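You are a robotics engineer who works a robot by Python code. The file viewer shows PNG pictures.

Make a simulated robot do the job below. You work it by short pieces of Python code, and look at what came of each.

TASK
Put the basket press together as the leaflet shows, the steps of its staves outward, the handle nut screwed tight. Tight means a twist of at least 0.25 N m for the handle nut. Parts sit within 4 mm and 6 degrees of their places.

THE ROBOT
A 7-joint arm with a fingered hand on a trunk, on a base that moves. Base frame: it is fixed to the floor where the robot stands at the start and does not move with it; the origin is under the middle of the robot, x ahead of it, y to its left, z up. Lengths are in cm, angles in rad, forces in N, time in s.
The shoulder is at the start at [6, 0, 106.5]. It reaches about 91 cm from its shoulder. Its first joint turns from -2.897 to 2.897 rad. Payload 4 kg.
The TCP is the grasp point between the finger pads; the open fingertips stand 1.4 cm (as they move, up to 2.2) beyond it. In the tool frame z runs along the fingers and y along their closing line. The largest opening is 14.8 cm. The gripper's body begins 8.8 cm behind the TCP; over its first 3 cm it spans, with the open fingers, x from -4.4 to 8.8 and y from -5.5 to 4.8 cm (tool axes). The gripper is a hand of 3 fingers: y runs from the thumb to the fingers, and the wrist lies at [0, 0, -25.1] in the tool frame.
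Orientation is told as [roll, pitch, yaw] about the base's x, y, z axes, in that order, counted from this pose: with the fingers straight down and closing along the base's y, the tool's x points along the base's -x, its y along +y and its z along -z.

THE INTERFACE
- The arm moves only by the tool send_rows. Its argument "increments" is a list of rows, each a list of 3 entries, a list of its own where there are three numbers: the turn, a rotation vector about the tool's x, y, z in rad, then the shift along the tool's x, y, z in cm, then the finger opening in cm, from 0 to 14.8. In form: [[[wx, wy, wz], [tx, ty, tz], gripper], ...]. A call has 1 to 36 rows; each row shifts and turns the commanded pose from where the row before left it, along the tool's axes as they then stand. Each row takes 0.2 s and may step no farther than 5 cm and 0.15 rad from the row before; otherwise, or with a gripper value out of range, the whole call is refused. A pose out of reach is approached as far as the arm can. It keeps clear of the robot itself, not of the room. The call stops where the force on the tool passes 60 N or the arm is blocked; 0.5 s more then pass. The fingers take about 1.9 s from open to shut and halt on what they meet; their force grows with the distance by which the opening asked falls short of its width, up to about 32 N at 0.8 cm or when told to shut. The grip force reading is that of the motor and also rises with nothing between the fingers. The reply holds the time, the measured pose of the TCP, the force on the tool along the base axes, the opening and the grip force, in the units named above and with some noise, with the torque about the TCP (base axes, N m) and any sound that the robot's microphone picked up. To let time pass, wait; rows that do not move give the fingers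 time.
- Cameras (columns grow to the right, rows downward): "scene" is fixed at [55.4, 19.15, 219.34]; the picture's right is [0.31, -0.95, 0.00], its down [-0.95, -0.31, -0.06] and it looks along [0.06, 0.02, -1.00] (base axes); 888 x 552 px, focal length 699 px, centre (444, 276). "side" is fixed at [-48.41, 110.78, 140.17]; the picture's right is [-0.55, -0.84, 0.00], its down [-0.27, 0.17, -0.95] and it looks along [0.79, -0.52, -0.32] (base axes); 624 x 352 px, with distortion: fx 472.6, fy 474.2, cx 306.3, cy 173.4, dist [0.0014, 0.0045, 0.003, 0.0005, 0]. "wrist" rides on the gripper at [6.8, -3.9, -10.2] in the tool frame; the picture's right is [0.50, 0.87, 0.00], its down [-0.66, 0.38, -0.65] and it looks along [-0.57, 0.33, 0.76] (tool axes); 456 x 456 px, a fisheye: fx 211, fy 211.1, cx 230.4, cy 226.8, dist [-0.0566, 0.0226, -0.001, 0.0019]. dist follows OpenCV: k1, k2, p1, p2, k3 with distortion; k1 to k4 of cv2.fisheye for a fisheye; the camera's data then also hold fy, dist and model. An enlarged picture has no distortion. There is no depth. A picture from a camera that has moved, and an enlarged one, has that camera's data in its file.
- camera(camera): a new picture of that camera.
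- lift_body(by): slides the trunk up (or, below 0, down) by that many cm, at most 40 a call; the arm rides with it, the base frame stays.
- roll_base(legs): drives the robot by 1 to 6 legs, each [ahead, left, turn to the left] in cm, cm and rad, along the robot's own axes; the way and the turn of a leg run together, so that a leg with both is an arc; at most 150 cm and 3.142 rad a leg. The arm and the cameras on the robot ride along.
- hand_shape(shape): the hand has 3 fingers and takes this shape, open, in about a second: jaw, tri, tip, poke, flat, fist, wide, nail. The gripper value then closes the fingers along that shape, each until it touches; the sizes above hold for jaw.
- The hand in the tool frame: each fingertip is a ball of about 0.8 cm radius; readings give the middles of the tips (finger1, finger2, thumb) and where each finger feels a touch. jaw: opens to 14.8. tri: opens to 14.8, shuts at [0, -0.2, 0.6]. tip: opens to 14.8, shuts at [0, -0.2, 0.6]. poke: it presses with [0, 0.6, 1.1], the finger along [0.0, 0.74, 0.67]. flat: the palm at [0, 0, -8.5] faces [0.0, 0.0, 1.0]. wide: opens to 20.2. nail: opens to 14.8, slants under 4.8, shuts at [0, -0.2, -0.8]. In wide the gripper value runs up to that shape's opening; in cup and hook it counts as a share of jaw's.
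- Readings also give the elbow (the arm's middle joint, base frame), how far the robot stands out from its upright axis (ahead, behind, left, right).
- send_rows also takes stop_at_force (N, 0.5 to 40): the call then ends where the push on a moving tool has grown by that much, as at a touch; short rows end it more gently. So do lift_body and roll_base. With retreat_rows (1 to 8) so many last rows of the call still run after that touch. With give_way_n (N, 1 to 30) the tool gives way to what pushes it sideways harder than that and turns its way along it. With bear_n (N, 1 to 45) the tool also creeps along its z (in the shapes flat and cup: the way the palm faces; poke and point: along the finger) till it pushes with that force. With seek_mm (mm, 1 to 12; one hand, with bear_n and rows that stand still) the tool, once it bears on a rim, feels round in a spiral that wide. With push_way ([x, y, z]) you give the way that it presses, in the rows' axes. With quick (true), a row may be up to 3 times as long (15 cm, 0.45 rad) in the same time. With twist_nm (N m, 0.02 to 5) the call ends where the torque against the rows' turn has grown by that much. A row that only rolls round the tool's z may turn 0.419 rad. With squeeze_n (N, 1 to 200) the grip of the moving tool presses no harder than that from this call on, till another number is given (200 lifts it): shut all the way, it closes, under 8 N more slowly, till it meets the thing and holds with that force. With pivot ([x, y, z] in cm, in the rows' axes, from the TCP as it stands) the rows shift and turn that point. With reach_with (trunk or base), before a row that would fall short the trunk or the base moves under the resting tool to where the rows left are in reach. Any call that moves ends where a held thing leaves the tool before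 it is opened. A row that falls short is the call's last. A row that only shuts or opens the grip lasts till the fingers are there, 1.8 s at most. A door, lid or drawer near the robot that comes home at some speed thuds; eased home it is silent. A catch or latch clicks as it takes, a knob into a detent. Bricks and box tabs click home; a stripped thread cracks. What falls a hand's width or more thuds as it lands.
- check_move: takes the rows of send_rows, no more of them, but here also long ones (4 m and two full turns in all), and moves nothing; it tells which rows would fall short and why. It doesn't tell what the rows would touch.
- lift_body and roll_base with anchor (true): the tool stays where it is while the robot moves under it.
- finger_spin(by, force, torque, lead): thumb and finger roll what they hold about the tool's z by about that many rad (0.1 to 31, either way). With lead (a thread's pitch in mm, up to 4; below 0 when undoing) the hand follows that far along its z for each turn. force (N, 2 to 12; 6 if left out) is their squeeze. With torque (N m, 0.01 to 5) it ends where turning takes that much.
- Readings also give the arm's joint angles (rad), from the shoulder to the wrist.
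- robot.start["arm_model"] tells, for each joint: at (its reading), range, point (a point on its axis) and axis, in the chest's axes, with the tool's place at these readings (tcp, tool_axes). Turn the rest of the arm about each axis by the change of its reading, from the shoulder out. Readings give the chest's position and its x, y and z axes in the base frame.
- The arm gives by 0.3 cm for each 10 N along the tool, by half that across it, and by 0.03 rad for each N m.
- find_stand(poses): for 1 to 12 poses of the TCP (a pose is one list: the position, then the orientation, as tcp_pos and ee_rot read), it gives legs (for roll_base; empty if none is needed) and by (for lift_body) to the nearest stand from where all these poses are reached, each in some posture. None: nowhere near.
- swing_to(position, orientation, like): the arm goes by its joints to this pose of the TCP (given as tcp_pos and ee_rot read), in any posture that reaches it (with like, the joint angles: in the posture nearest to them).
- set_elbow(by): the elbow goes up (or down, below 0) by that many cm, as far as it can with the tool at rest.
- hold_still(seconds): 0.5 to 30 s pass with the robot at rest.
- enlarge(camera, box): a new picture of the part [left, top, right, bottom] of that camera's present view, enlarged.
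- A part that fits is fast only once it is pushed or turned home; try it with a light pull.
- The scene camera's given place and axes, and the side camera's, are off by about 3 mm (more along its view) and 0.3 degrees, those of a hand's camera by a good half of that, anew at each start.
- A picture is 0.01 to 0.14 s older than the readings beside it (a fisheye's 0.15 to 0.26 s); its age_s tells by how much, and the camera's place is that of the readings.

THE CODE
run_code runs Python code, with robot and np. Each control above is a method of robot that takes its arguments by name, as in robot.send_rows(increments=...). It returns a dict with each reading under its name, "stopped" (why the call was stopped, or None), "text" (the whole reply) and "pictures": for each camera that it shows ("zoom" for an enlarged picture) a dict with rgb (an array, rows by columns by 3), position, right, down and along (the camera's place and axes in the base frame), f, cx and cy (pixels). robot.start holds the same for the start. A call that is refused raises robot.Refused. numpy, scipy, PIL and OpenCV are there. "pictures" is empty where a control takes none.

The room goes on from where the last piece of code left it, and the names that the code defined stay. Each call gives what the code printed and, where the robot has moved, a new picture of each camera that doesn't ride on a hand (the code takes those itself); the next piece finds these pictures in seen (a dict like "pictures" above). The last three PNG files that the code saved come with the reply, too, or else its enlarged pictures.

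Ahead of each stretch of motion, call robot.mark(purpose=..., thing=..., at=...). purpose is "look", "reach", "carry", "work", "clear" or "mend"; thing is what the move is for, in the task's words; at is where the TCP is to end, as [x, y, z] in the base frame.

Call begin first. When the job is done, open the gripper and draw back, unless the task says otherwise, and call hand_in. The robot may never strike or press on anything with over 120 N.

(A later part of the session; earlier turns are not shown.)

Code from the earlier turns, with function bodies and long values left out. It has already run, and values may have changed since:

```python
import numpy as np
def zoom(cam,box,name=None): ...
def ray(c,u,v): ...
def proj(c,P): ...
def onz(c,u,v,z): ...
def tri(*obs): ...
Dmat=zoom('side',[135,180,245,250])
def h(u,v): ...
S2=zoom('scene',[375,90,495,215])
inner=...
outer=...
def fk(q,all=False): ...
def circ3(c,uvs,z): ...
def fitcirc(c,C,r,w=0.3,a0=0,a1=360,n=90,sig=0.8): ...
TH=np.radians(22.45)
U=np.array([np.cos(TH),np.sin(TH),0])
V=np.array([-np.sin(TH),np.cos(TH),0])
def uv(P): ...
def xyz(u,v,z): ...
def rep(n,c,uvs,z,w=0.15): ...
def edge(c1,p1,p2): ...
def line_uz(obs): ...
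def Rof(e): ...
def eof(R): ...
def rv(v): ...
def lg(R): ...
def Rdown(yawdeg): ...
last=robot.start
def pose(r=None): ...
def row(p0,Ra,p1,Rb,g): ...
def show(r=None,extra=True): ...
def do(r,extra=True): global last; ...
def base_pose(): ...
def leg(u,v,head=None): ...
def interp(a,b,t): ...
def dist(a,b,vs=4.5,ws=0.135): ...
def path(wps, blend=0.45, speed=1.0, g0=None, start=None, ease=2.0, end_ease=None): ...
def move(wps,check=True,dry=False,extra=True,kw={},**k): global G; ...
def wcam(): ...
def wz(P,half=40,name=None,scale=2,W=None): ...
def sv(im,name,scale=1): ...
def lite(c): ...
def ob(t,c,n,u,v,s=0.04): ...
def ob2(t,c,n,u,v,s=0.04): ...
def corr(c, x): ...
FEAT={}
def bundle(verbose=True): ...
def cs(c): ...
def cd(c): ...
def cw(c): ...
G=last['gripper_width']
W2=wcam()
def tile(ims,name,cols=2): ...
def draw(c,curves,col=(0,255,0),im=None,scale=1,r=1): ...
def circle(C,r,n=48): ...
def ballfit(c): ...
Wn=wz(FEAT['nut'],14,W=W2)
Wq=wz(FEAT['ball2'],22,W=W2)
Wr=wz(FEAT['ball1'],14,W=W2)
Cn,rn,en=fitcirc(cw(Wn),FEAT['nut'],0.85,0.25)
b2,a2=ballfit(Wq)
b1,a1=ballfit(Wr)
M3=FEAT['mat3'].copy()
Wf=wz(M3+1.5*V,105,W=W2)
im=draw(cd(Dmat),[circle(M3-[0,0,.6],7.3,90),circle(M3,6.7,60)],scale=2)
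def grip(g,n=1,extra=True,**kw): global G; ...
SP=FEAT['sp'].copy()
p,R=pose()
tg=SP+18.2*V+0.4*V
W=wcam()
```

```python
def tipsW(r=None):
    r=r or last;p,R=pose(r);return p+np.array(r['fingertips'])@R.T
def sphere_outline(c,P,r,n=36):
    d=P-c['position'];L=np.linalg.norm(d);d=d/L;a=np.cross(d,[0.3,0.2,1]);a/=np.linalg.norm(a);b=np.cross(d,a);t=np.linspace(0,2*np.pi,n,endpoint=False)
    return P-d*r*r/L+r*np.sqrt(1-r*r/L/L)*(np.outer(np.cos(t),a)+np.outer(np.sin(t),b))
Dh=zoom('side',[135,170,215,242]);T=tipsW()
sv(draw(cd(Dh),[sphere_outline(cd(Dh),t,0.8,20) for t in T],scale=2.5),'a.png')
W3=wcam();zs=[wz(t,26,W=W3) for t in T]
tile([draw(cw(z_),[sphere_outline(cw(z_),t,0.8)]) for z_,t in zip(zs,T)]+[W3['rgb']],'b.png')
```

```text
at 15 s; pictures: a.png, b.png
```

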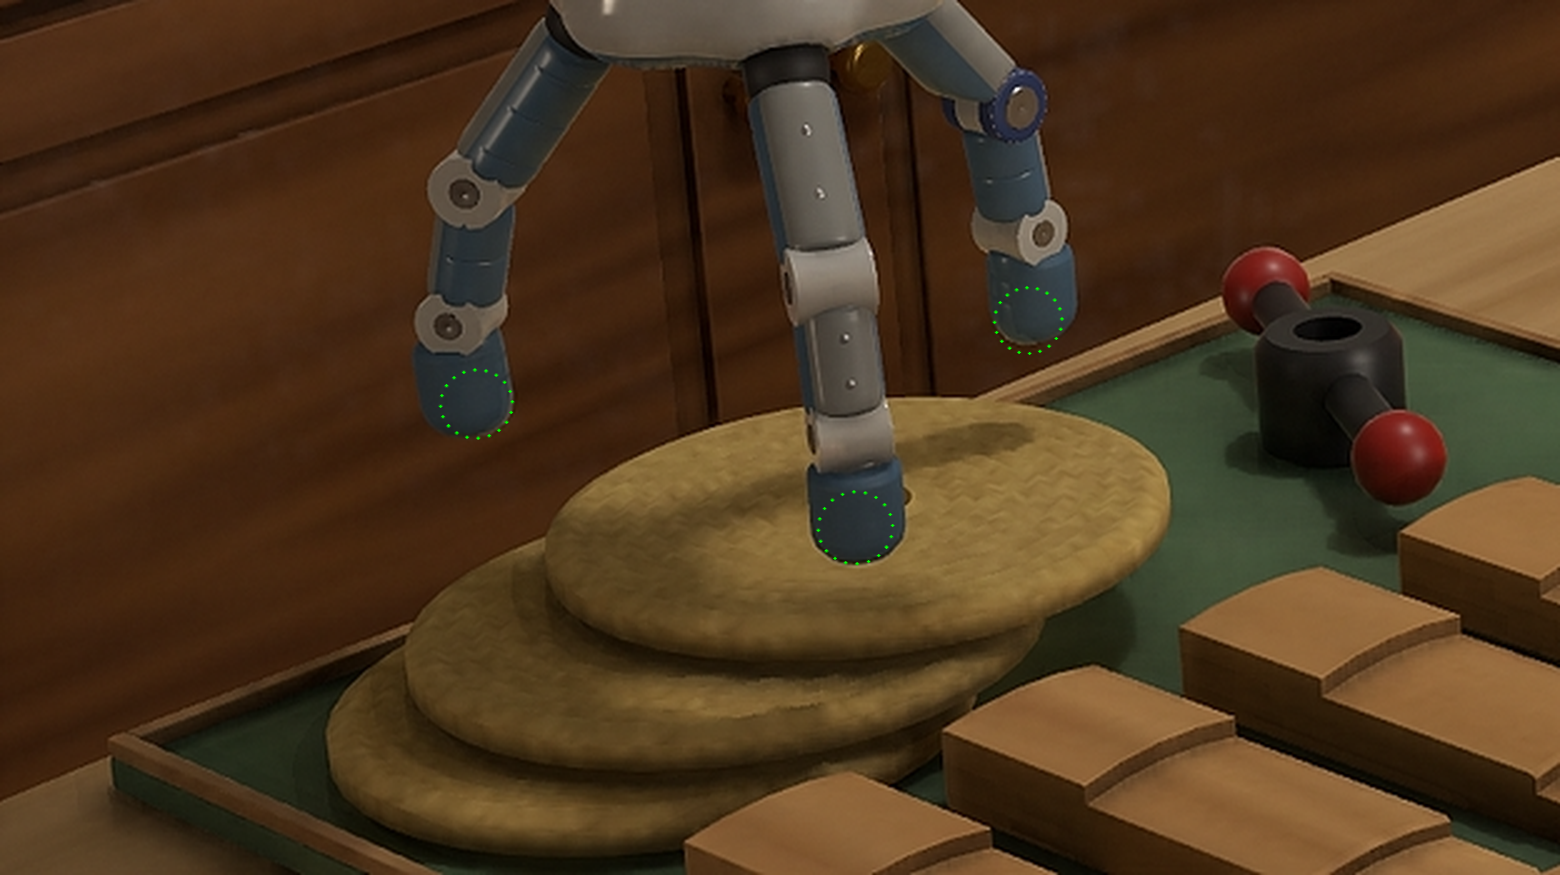

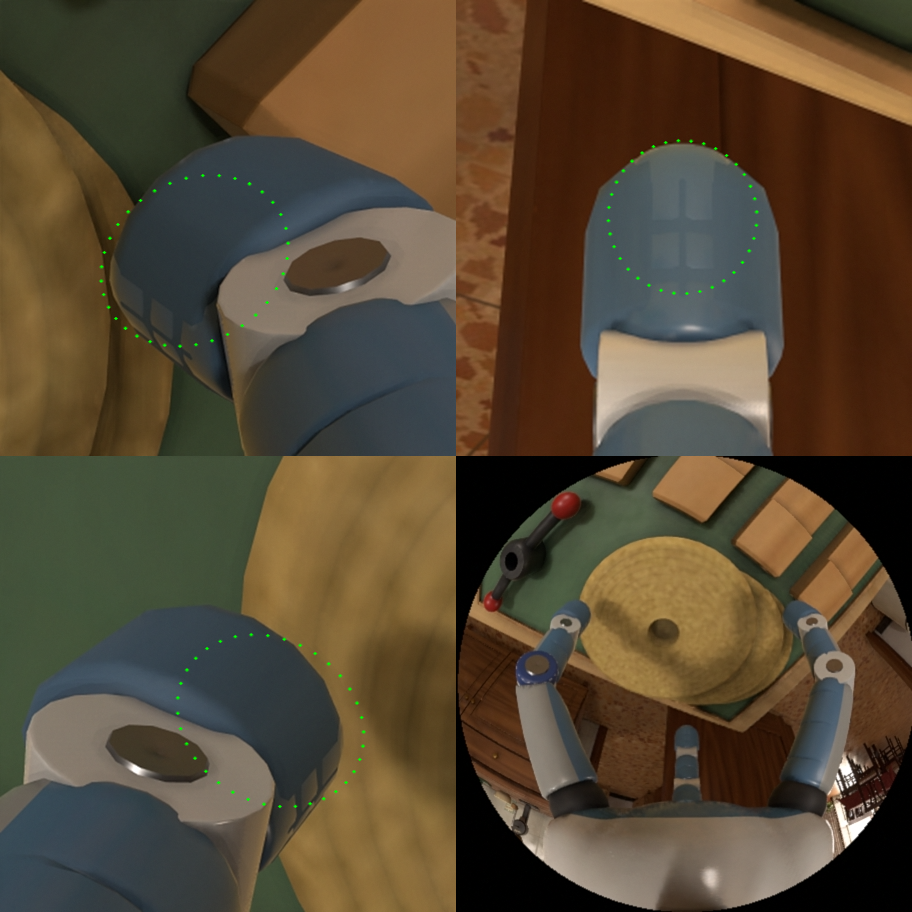

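```python
import os,glob
fs=sorted(glob.glob('*wrist*'));print(fs[-8:],len(os.listdir('.')))
Wm=wz(M3-2*V,30,W=W3)
Cm,rm,em=fitcirc(cw(Wm),M3-2.1*V,1.2,0.5);print(Cm,rm,em,uv(Cm))
Wf=wz(M3,110,W=W3)
sv(draw(cw(Wf),[circle(Cm-[0,0,.6],7.2,90),circle(Cm,rm,20)],scale=2),'a.png')
sv(draw(cd(Dh),[circle(Cm-[0,0,.6],7.2,120),circle(Cm,6.6,60)],scale=2.5),'b.png')
```

```text
[] 11
[76.92 71.16 86.62] 1.182 0.0 [98.26 36.4  86.62]
at 15 s; pictures: a.png, b.png
```

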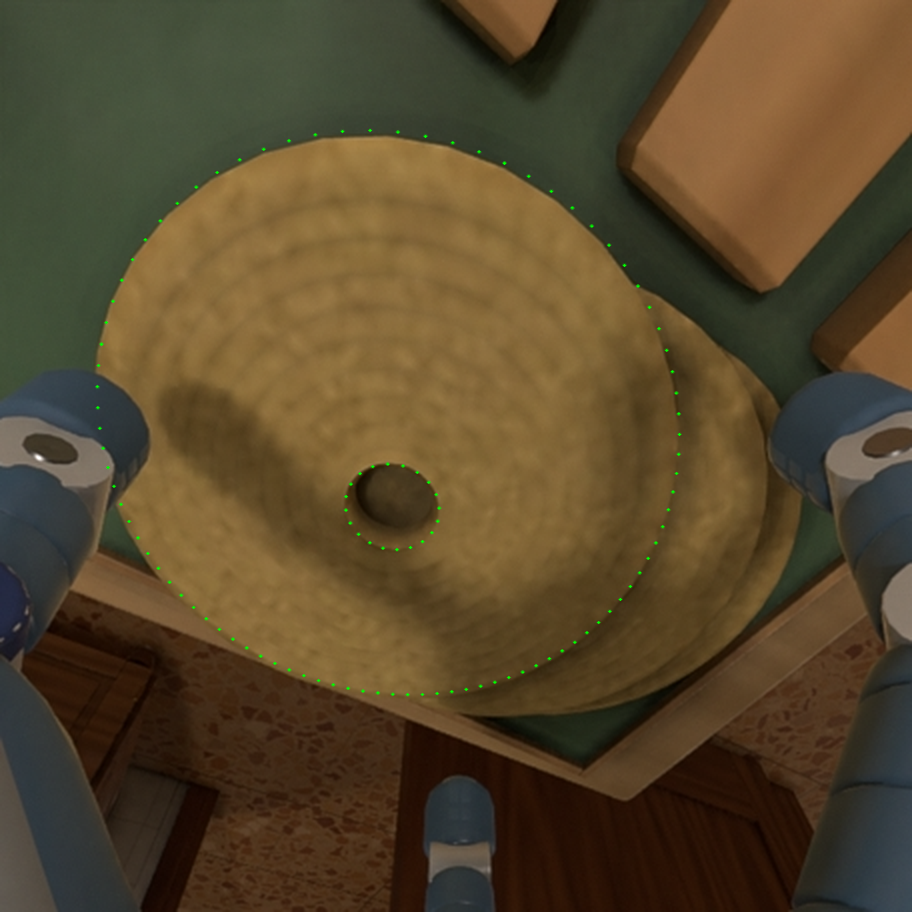

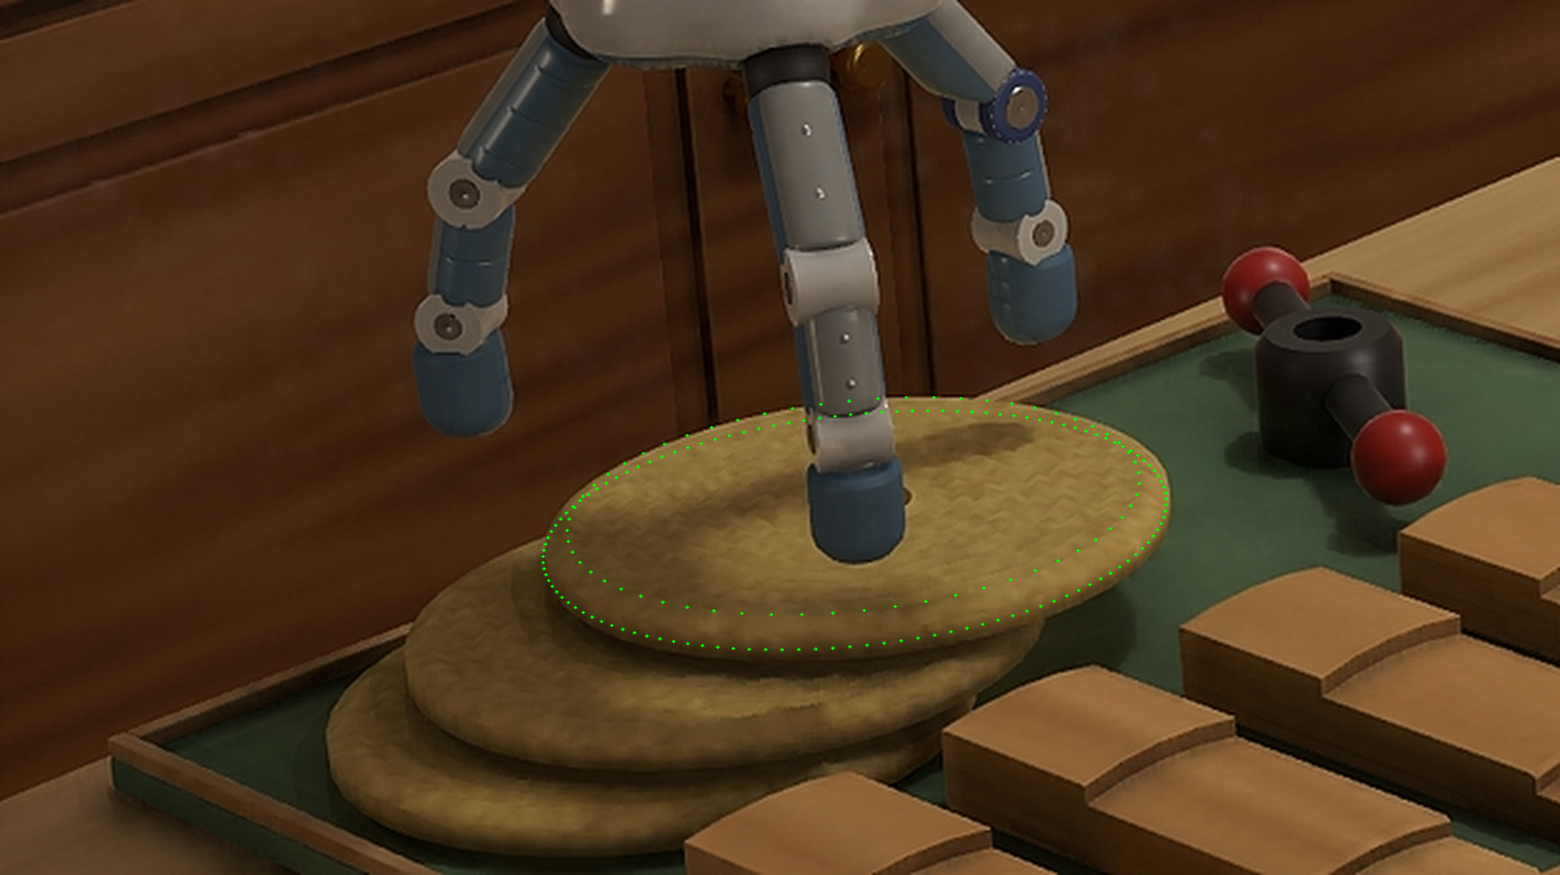

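```python
robot.mark(purpose='mend',thing='first mat',at=[Cm[0],Cm[1],86.0])
Rt=rv(U*np.radians(2.5))@Rdown(0)
p,R=pose()
move([([Cm[0],Cm[1],88.6],Rt,15.4)],speed=0.5,extra=False)
move([([Cm[0],Cm[1],85.7],Rt,15.3)],speed=0.15,kw=dict(stop_at_force=3))
print(tipsW())
Dh2=zoom('side',[135,170,215,242]);sv(Dh2['rgb'],'a.png',2)
```

```text
t 15.9 stop: None | tcp [76.81 71.28 88.51] uv [98.21 36.55 88.51] rot [0.042, -0.002, 0.393] F [0.2, -0.5, 0.0] T [-0.01, 0.02, 0.02] w 14.97 gf 0.0
  >> joints allow a turn about the tool's z of : [4.887, -1.222]
t 18.2 stop: stopped in row 7: the force on the tool changed by as much as was asked; the commanded pose now lies on the row's line, as far along as the tool got | tcp [77.01 71.08 85.93] uv [98.32 36.28 85.93] rot [0.044, -0.004, 0.394] F [0.2, -0.6, 2.0] T [0.11, -0.01, -0.01] w 15.28 gf 0.0
  tips [[7.34, 4.2, 0.44], [-7.43, 4.26, 0.45], [-0.01, -8.33, 0.4]] q [-0.089, 1.401, -0.536, 0.552, 0.6, 1.271, -1.78] chest uv [ 26.89  38.25 115.1 ] head 0.06 [10.07, 45.27, 0.395]
  >> touch : [[6.88, 4.26, 0.85], [-6.95, 4.17, 0.96], None]
  >> joints allow a turn about the tool's z of : [4.887, -1.222]
  >> stopped in row 7 : the force on the tool changed by as much as was asked; the commanded pose now lies on the row's line, as far along as the tool got
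[[68.62 72.16 85.65]
 [82.23 77.88 85.7 ]
 [80.21 63.42 85.16]]
at 18 s; pictures: scene, side, a.png
```

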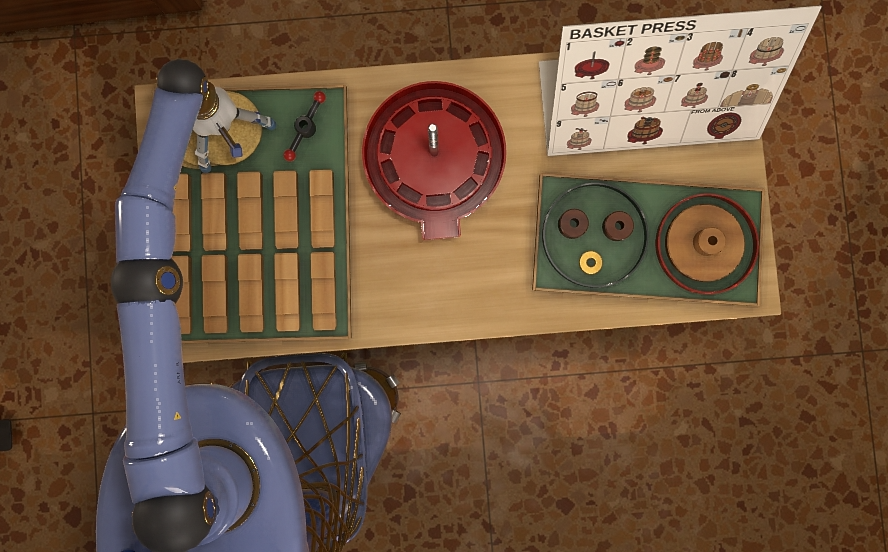

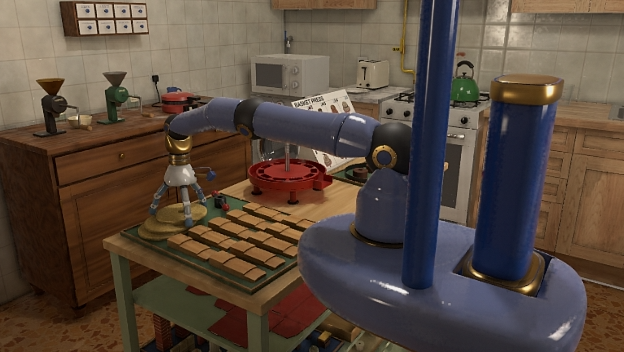

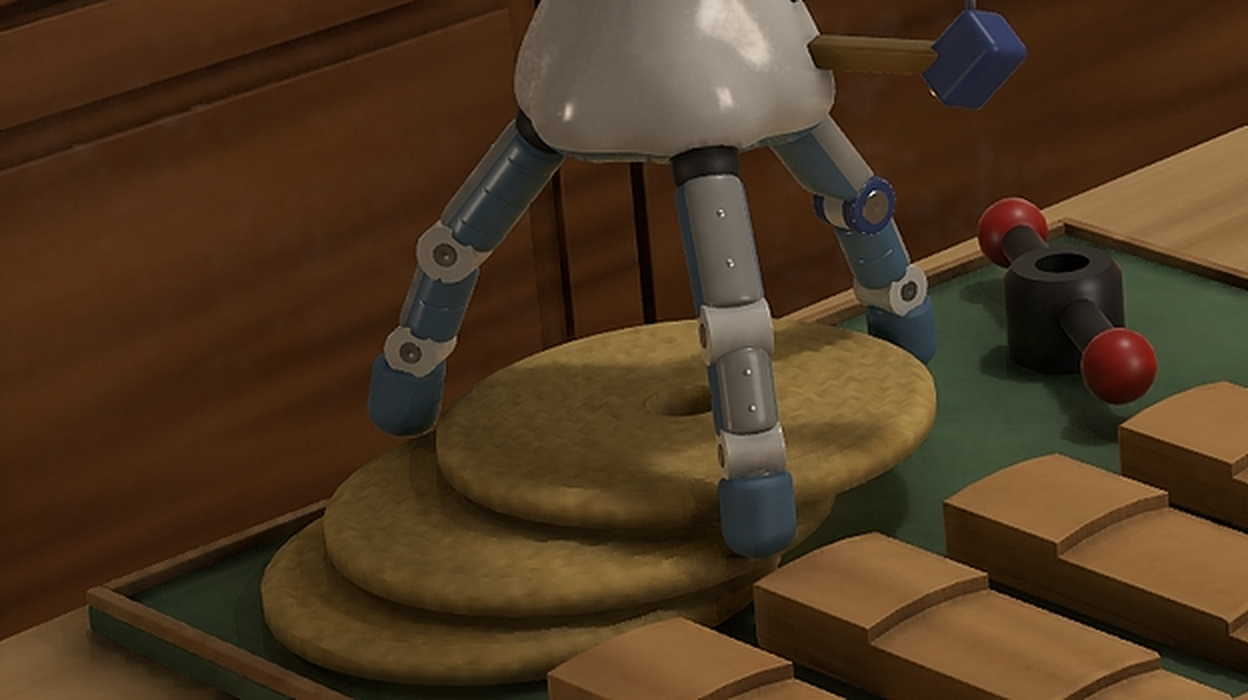

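```python
p,R=pose()
move([([Cm[0],Cm[1],86.4],Rt,14.7)],speed=0.3,extra=False)
grip(13.4,n=3,squeeze_n=4)
print(tipsW())
W3=wcam();T=tipsW();zs=[wz(t,26,W=W3) for t in T]
tile([draw(cw(z_),[sphere_outline(cw(z_),t,0.8)]) for z_,t in zip(zs,T)]+[W3['rgb']],'b.png')
Dh2=zoom('side',[135,180,215,242]);sv(Dh2['rgb'],'a.png',2)
```

```text
t 20.1 stop: None | tcp [76.77 71.09 86.22] uv [98.1  36.39 86.22] rot [0.046, 0.005, 0.391] F [0.1, 0.1, 0.4] T [0.01, -0.04, -0.01] w 14.84 gf 0.0
  >> touch : [None, [-7.08, 4.06, 1.21], None]
  >> joints allow a turn about the tool's z of : [4.887, -1.222]
t 21.4 stop: None | tcp [76.8  71.07 86.2 ] uv [98.12 36.36 86.2 ] rot [0.046, 0.005, 0.395] F [-0.4, 0.8, 2.4] T [0.15, -0.06, 0.05] w 14.03 gf 3.8
  tips [[6.6, 3.75, 0.56], [-6.81, 3.89, 0.66], [0.0, -7.58, 0.7]] q [-0.087, 1.398, -0.532, 0.546, 0.599, 1.286, -1.777] chest uv [ 26.89  38.25 115.1 ] head 0.06 [10.07, 45.27, 0.395]
  >> mean force : [-0.14, 0.39, 1.76]
  >> touch : [[6.16, 3.52, 0.63], [-6.49, 3.73, 0.97], [-0.02, -6.96, 0.29]]
  >> joints allow a turn about the tool's z of : [4.887, -1.222]
[[69.26 72.01 85.85]
 [81.58 77.3  85.69]
 [79.7  64.11 85.15]]
at 21 s; pictures: scene, side, b.png, a.png
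```

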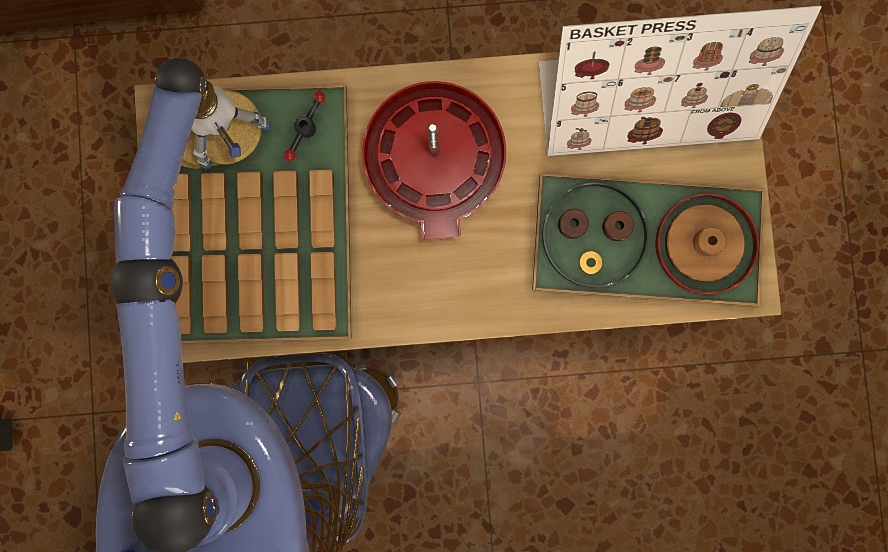

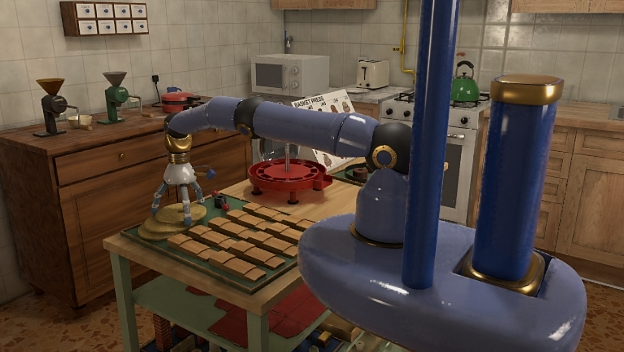

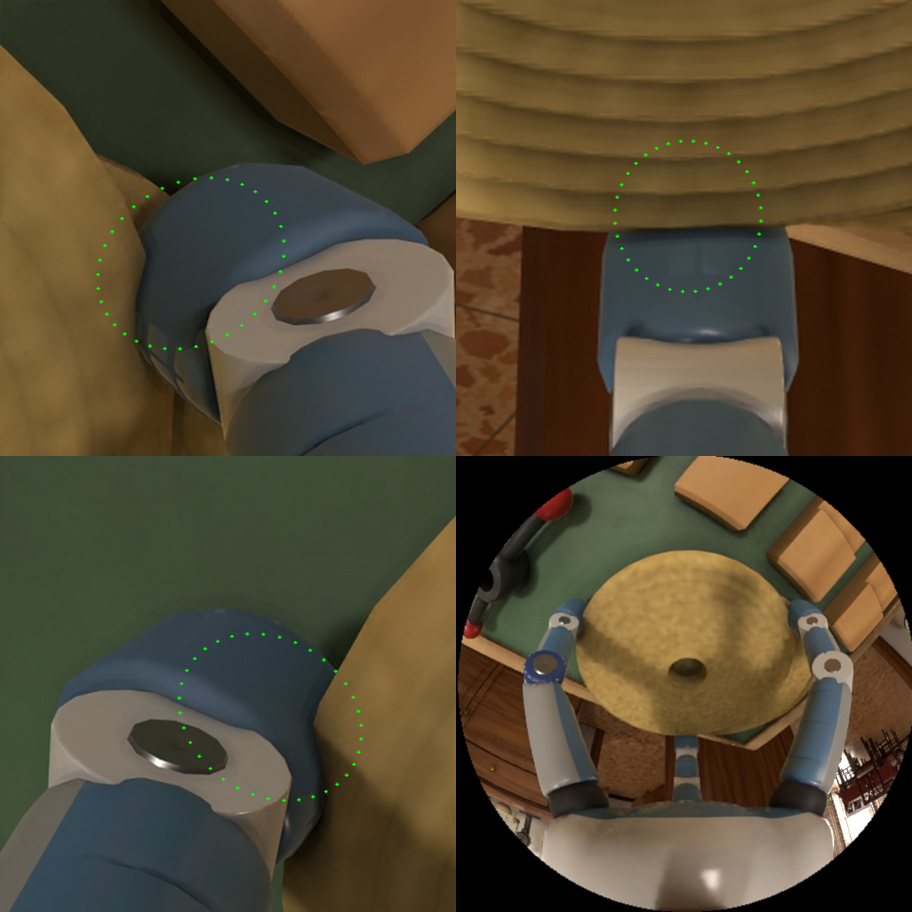

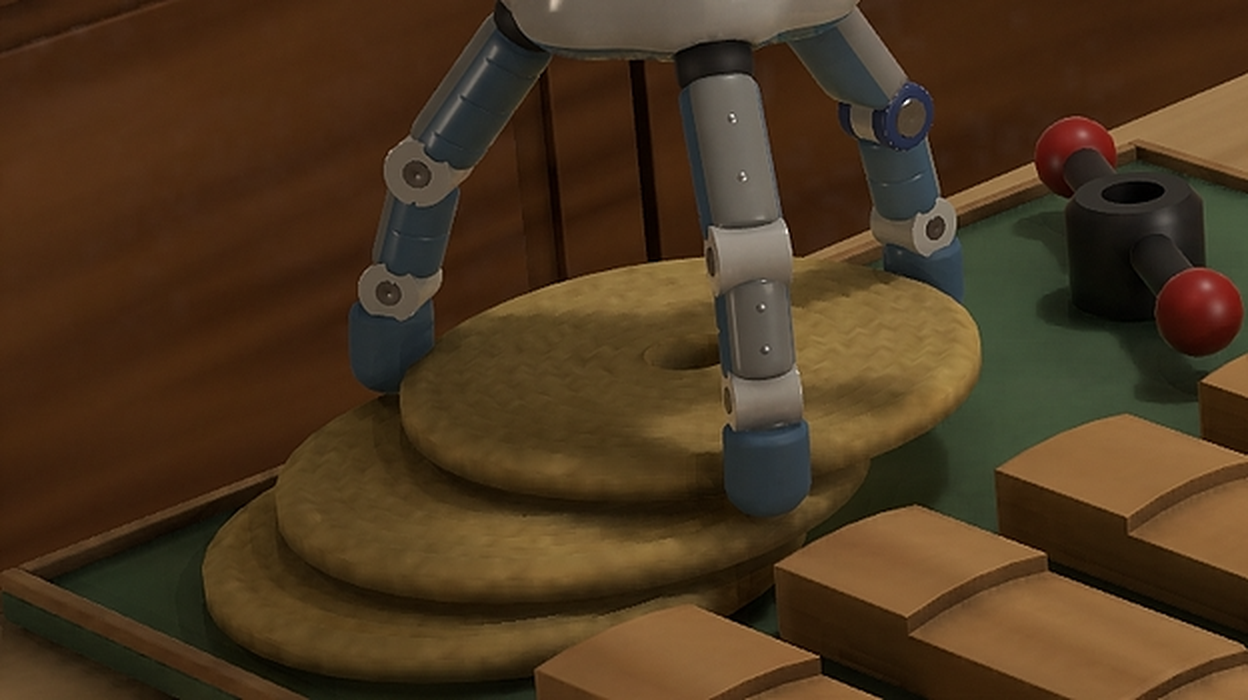

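```python
robot.mark(purpose='carry',thing='first mat',at=[SP[0],SP[1],98.8])
p,R=pose()
move([(p+[0,0,3.0],R,13.4)],speed=0.25)
print(tipsW())
Dh2=zoom('side',[135,175,215,237]);sv(Dh2['rgb'],'a.png',2)
```

```text
t 22.8 stop: None | tcp [76.68 71.09 89.41] uv [98.02 36.42 89.41] rot [0.043, 0.007, 0.395] F [1.0, -0.9, -0.3] T [0.02, -0.01, -0.02] w 13.98 gf 4.2
  tips [[6.5, 3.82, 0.57], [-6.71, 3.88, 0.75], [0.0, -7.58, 0.7]] q [-0.093, 1.344, -0.534, 0.562, 0.581, 1.326, -1.773] chest uv [ 26.91  38.25 115.1 ] head 0.06 [10.07, 45.27, 0.395]
  >> touch : [[6.01, 3.39, 0.54], [-6.22, 3.61, 0.46], [0.04, -7.07, 0.22]]
  >> joints allow a turn about the tool's z of : [4.887, -1.222]
[[69.2  72.13 89.05]
 [81.37 77.28 88.78]
 [79.58 64.13 88.38]]
at 23 s; pictures: scene, side, a.png
```

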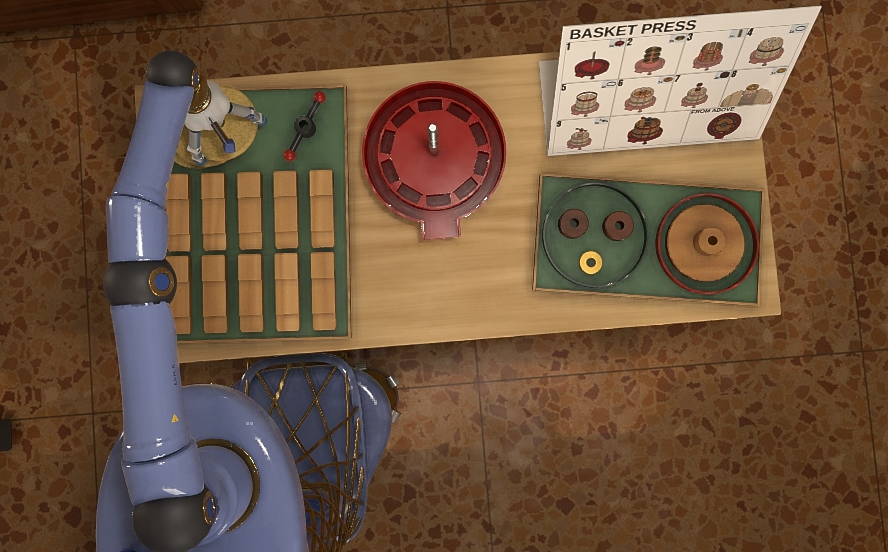

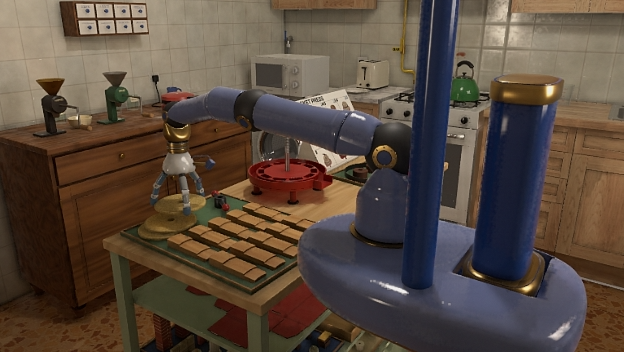

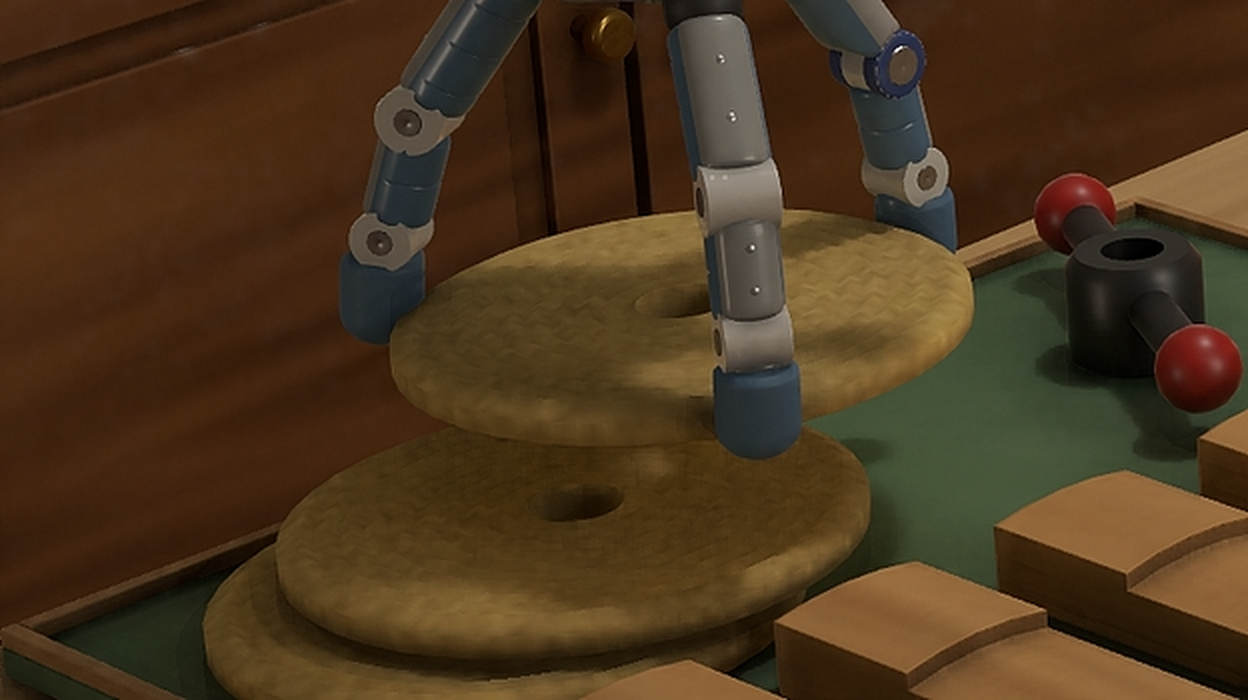

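```python
CMD=pose()
def upd(rows,r):
    # estimate of the commanded pose: my rows, pulled a little toward the readings
    global CMD
    pm,Rm=pose(r)
    if r['stopped'] or rows is None: CMD=(pm,Rm);return
    p,R=CMD
    for w,t,g in rows: p=p+R@np.array(t);R=R@rv(w)
    e=pm-p;w=lg(Rm@R.T);print('   meas-cmd',uv(e),(1000*uv(w)).round(0),'mrad')
    k=0.5 if np.linalg.norm(r['contact_force'])<3 else 0.0
    if np.linalg.norm(e)>1.0: k=1.0
    CMD=(p+k*e,rv(k*w)@R)
def send(rows,extra=True,**kw):
    global G
    r=do(robot.send_rows(increments=rows,**kw),extra);G=rows[-1][2]
    upd(None if any(k in kw for k in ('bear_n','give_way_n','seek_mm')) else rows,r);return r
def move(wps,check=True,dry=False,extra=True,kw={},**k):
    rows,P=path(wps,start=CMD,**k)
    if check:
        t=robot.check_move(increments=rows[:36])['text']
        if not t.startswith('every row is in reach'):
            print('CHECK:',t)
            if check!='warn': raise RuntimeError('reach')
    if dry: print('ok',len(rows),'rows');return P
    while rows:
        r=send(rows[:36],extra,**kw);rows=rows[36:]
        if r['stopped']: break
    return r
def grip(g,n=1,extra=True,**kw): return send([[[0,0,0],[0,0,0],float(g)]]*n,extra,**kw)
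def roll(u,v,**kw):
    global CMD
    r=do(robot.roll_base(legs=[leg(u,v)],**kw));CMD=pose();return r
def show(r=None,extra=True):
    r=r or last
    p,R=pose(r);ch=np.array(r['chest position'],float);ca=np.array(r['chest axes'],float)
    print('t',r['time_s'],'| uv',uv(p),'rot',np.array(r['ee_rot']).round(3).tolist(),'F',r['contact_force'],'T',r['ft_torque'],'w',r['gripper_width'],'gf',r['grip_force'], '| STOP: '+r['stopped'] if r['stopped'] else '')
    if extra:
        print('  tips',r['fingertips'],'q',r['joint angles'],'chest',uv(ch),'head',round(float(np.degrees(np.arctan2(ca[0,1],ca[0,0])-TH)),2))
    known={'stopped','text','time_s','tcp_pos','ee_rot','contact_force','ft_torque','gripper_width','grip_force','shape','fingertips','joint angles','elbow','trunk travel left (down, up)','robot x, y, heading','stands out','chest position','chest axes','pictures','arm_model'}
    for k in r:
        if k not in known and not k.startswith('joints allow') and not k.startswith('stopped in'): print('  >>',k,':',r[k])
Rm=rv(U*np.radians(1.5))@Rdown(0)
tg=SP+18.2*V;tg[2]=109.0
move([(tg,Rm,13.4)],speed=0.7,ease=3)
if not last['stopped']: roll(26.9,20.05)
W4=wcam();sv(W4['rgb'],'a.png',2)
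```

```text
t 25.7 | uv [ 89.29  14.51 108.86] rot [0.031, 0.0, 0.387] F [-0.3, 1.3, -0.4] T [0.0, -0.04, -0.04] w 13.9 gf 4.2 
  tips [[6.49, 3.71, 0.63], [-6.61, 3.89, 0.63], [0.0, -7.58, 0.7]] q [0.204, 0.969, -0.593, 0.728, 0.503, 1.555, -2.15] chest [ 26.91  38.23 115.09] head 0.06
  >> touch : [[5.97, 3.39, 0.58], [-6.24, 3.63, 0.51], [-0.01, -6.88, 0.22]]
   meas-cmd [-0.11 -0.01 -0.14] [ 5. -0. -5.] mrad
t 27.5 | uv [ 89.27  -3.76 109.01] rot [0.031, 0.0, 0.387] F [-0.2, -0.1, -0.9] T [-0.02, 0.02, -0.01] w 13.94 gf 3.9 
  tips [[6.49, 3.71, 0.63], [-6.77, 3.96, 0.69], [0.0, -7.58, 0.7]] q [0.206, 0.97, -0.592, 0.723, 0.504, 1.559, -2.15] chest [ 26.99  20.   115.1 ] head 0.06
  >> touch : [[5.96, 3.41, 0.5], [-6.27, 3.69, 0.5], [-0.02, -6.99, 0.27]]
at 27 s; pictures: scene, side, a.png
```

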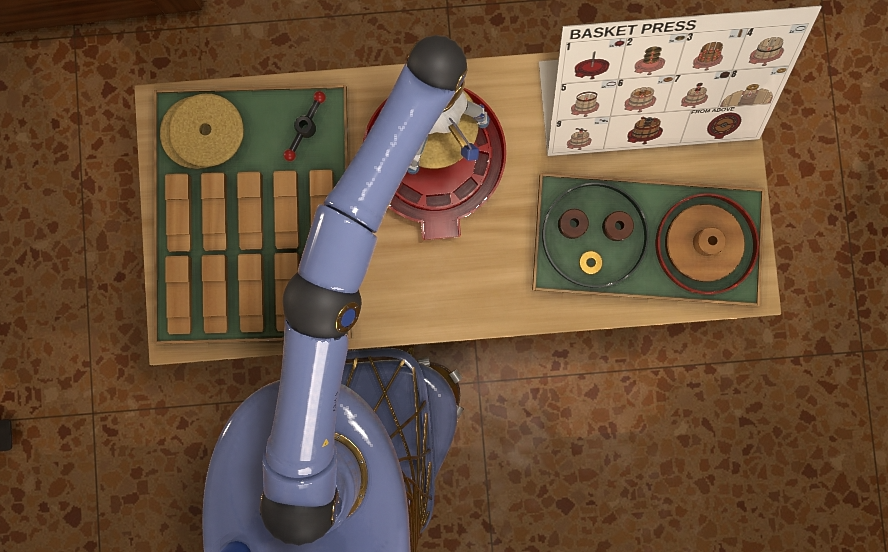

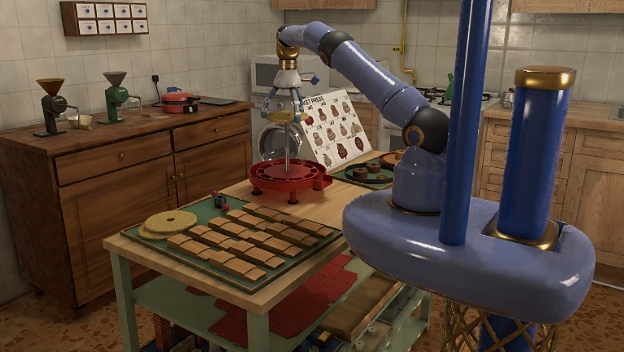

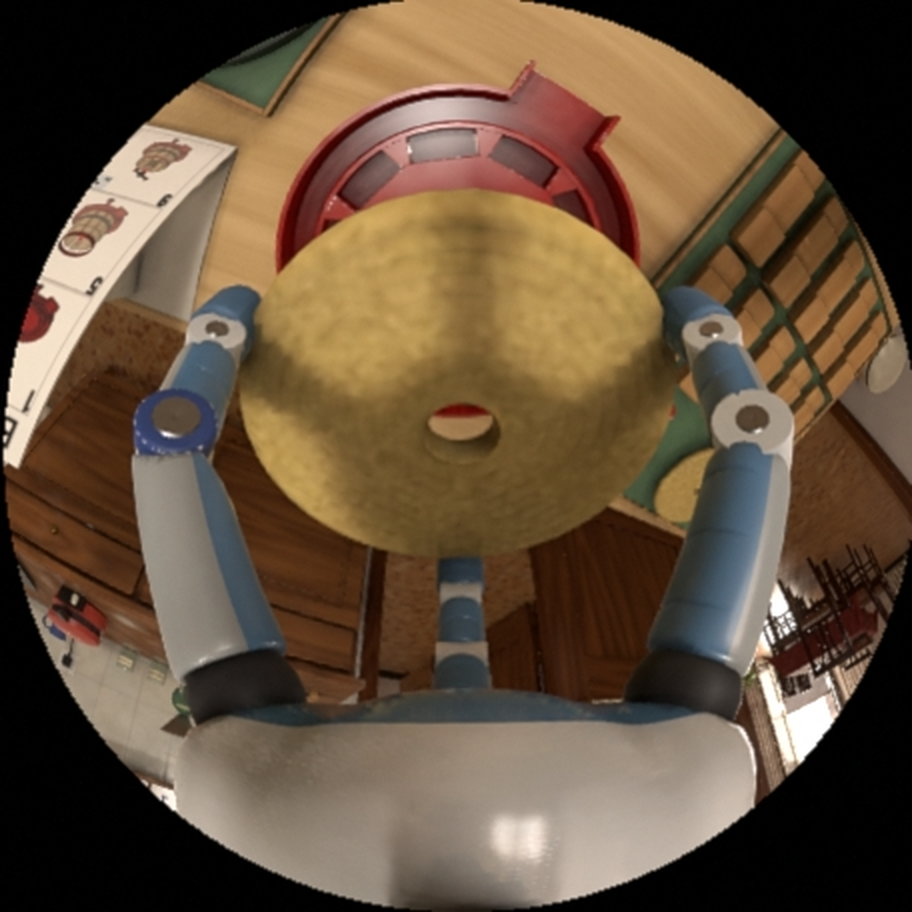

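```python
p,R=pose()
Wm=wz(p,26,W=W4)
Cm,rm,em=fitcirc(cw(Wm),p+[0,0,0.2],1.2,0.3);print(Cm,rm,em,uv(Cm),uv(SP),'tool',R.T@(Cm-p))
def sock_model():
    Ic=np.array([[onz(cs(S2),*h(*q),FEAT['i50'][2]) for q in s] for s in inner]);Oc=np.array([[onz(cs(S2),*h(*q),FEAT['i50'][2]) for q in s] for s in outer]);return Ic,Oc
Ic,Oc=sock_model();print(uv(Ic.reshape(-1,3).mean(0)))
Ws=wz(Ic[4].mean(0)*.5+Oc[4].mean(0)*.5,66,W=W4)
sv(draw(cw(Ws),[Ic.reshape(-1,3),Oc.reshape(-1,3)],scale=2.5,r=2),'a.png')
Dh2=zoom('side',[255,100,320,150]);sv(draw(cd(Dh2),[SP,Cm],scale=1.5,r=2),'b.png')
```

```text
[ 84.03  30.59 109.21] 1.171 0.008 [ 89.35  -3.82 109.21] [ 89.39  -3.68 106.55] tool [-0.08 -0.04 -0.2 ]
[89.34 -3.66 89.51]
at 27 s; pictures: a.png, b.png
```

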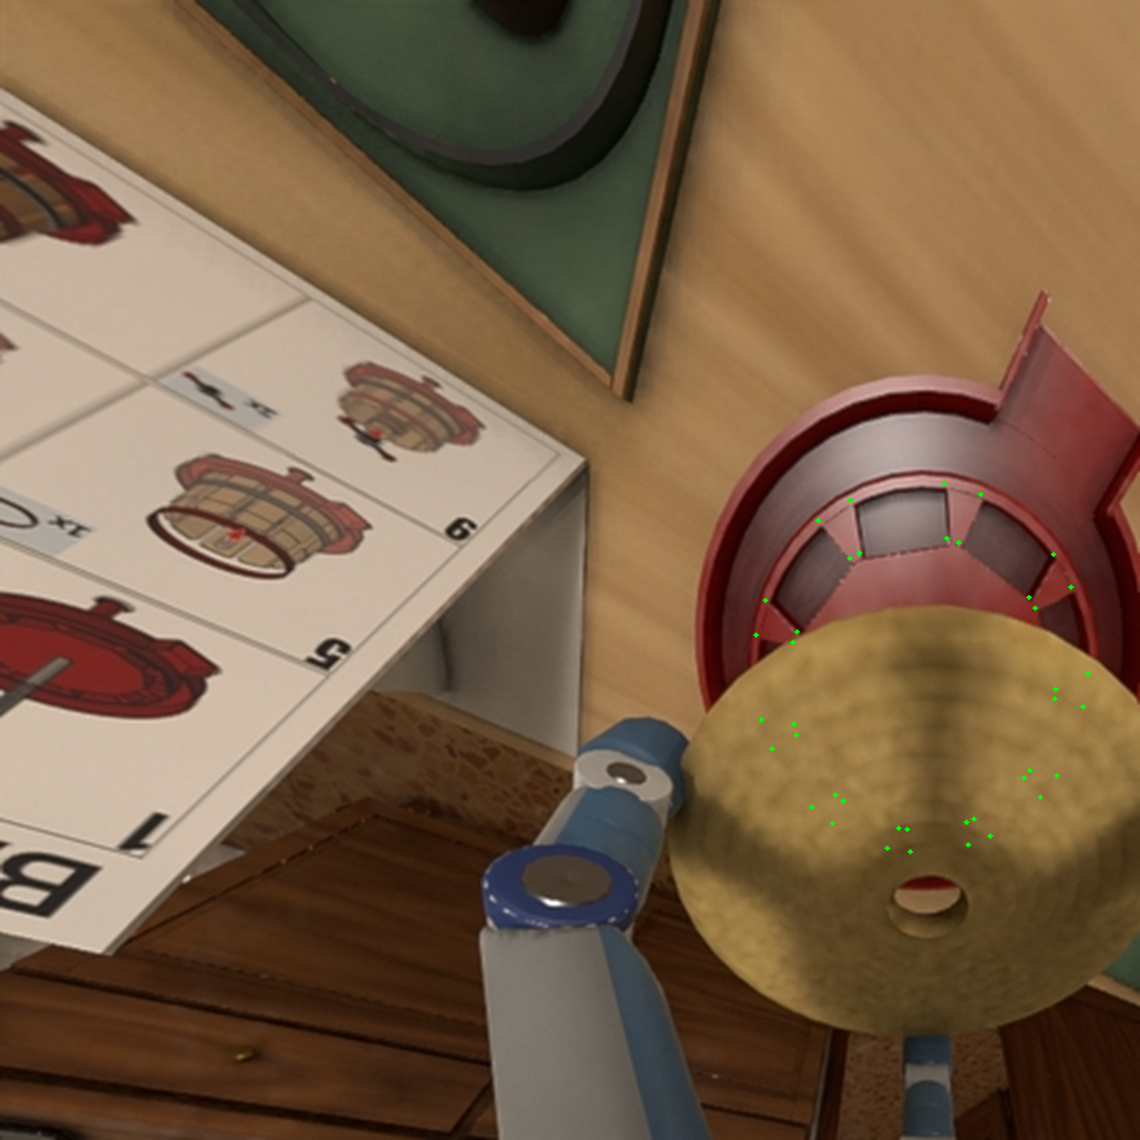

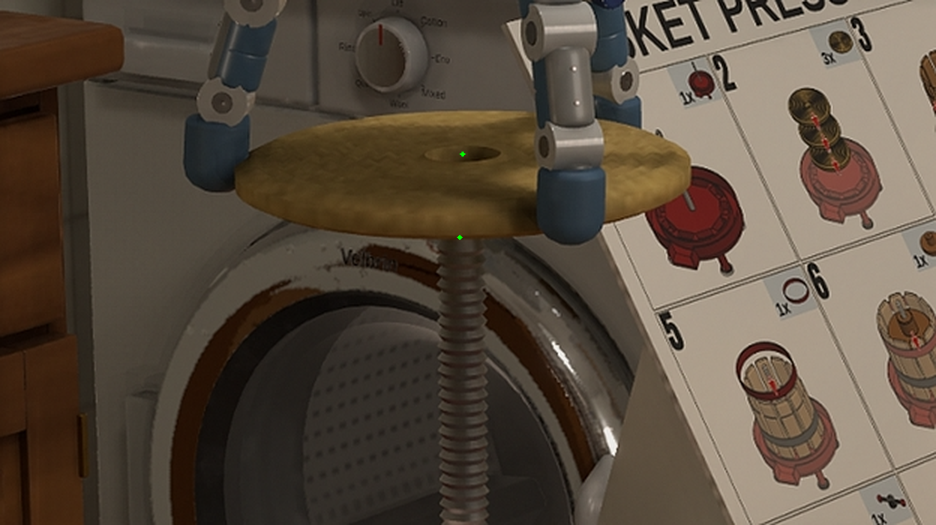

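```python
Ws=wz(Ic[4].mean(0)*.5+Oc[4].mean(0)*.5+0.5*U,42,W=W4)
sv(Ws['rgb'],'a.png',3)
for i in (3,4,5): print(i,(proj(cw(Ws),Ic[i])+.5)*3-.5,(proj(cw(Ws),Oc[i])+.5)*3-.5)
```

```text
3 [[ 365.66 1222.15]
 [ 554.37  957.95]] [[ 251.69 1108.24]
 [ 441.9   822.02]]
4 [[589.76 938.45]
 [903.35 884.77]] [[558.07 747.85]
 [894.22 689.02]]
5 [[ 947.36  900.74]
 [1199.78 1097.88]] [[1026.04  727.23]
 [1287.73  943.04]]
at 27 s; pictures: a.png
```

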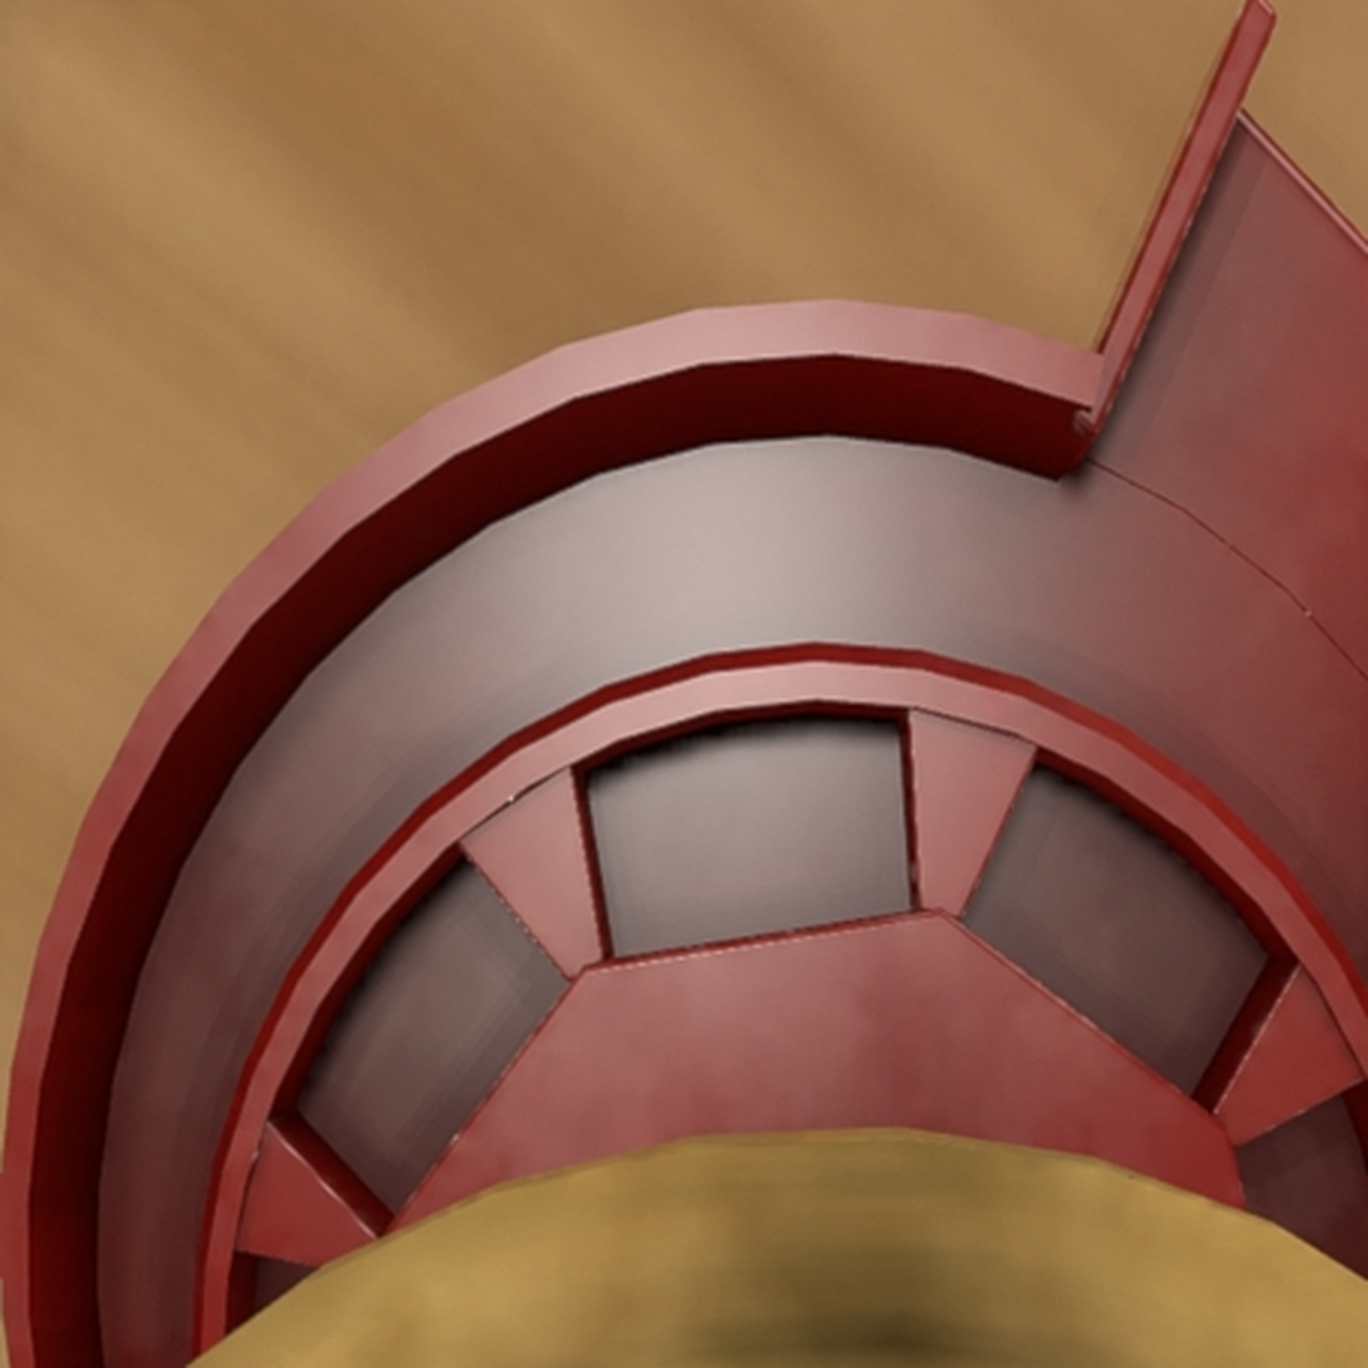

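```python
def h3(u,v,s=3): return (u+.5)/s-.5,(v+.5)/s-.5
for (k,i,j),b in {('i',4,0):(603,962),('i',4,1):(918,909),('o',4,0):(570,767),('o',4,1):(909,709),('i',5,0):(961,919),('i',5,1):(1213,1112),('o',5,0):(1036,746),('o',5,1):(1298,966),('i',3,1):(571,979),('o',3,1):(458,842),('o',3,0):(270,1121),('i',3,0):(377,1237)}.items():
    ob('wrist',Ws,f'{k}{i}{j}',*h3(*b),.05)
p,R=pose();print(R.T@(Ws['position']-p),R.T@Ws['right'],R.T@Ws['along'],Ws['age_s'])
print(np.array([R.T@W4['right'],R.T@W4['down'],R.T@W4['along']]).round(4).tolist())
bundle(['mat3','nut','ball1','ball2','sp','F5s1topL','i50','i40','o41'])
```

```text
[  6.6   -3.9  -10.05] [0.5  0.87 0.  ] [-0.57  0.32  0.76] 0.21
[[0.499, 0.8667, 0.0011], [-0.6564, 0.3788, -0.6526], [-0.5659, 0.325, 0.7577]]
scene [-0.21  0.09  0.13] [-0.11 -0.13 -0.12] +- [0.25 0.25 0.27] [0.12 0.11 0.08]
side [ 0.09 -0.05 -0.3 ] [0.11 0.16 0.04] +- [0.22 0.27 0.25] [0.11 0.09 0.11]
wrist [ 0.04 -0.07 -0.28] [-0.19 -0.01 -0.15] +- [0.16 0.15 0.24] [0.08 0.09 0.1 ]
F5s1topL [44.88 72.53 85.15] +- [0.18 0.17 0.22] [0.01 0.01]
ball1 [88.31 55.93 85.23] +- [0.19 0.18 0.23] [0.02 0.03 0.01 0.01]
ball2 [75.63 57.82 85.22] +- [0.18 0.17 0.23] [0.03 0.01 0.03 0.01]
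i40 [81.74 22.89 89.72] +- [0.19 0.18 0.25] [0.01 0.04 0.03]
i50 [77.43 25.67 89.73] +- [0.19 0.18 0.25] [0.   0.01 0.01]
mat3 [75.98 72.89 86.79] +- [0.18 0.18 0.23] [0.02 0.01 0.02 0.02]
nut [81.98 56.87 86.38] +- [0.18 0.18 0.23] [0.03 0.02 0.02 0.01]
o41 [76.78 23.52 89.76] +- [0.19 0.18 0.25] [0.01 0.01 0.01]
sp [ 83.92  30.86 106.69] +- [0.18 0.17 0.23] [0.02 0.12 0.02]
rms 0.028 max 0.124
at 27 s; pictures: none, as the robot has not moved
```

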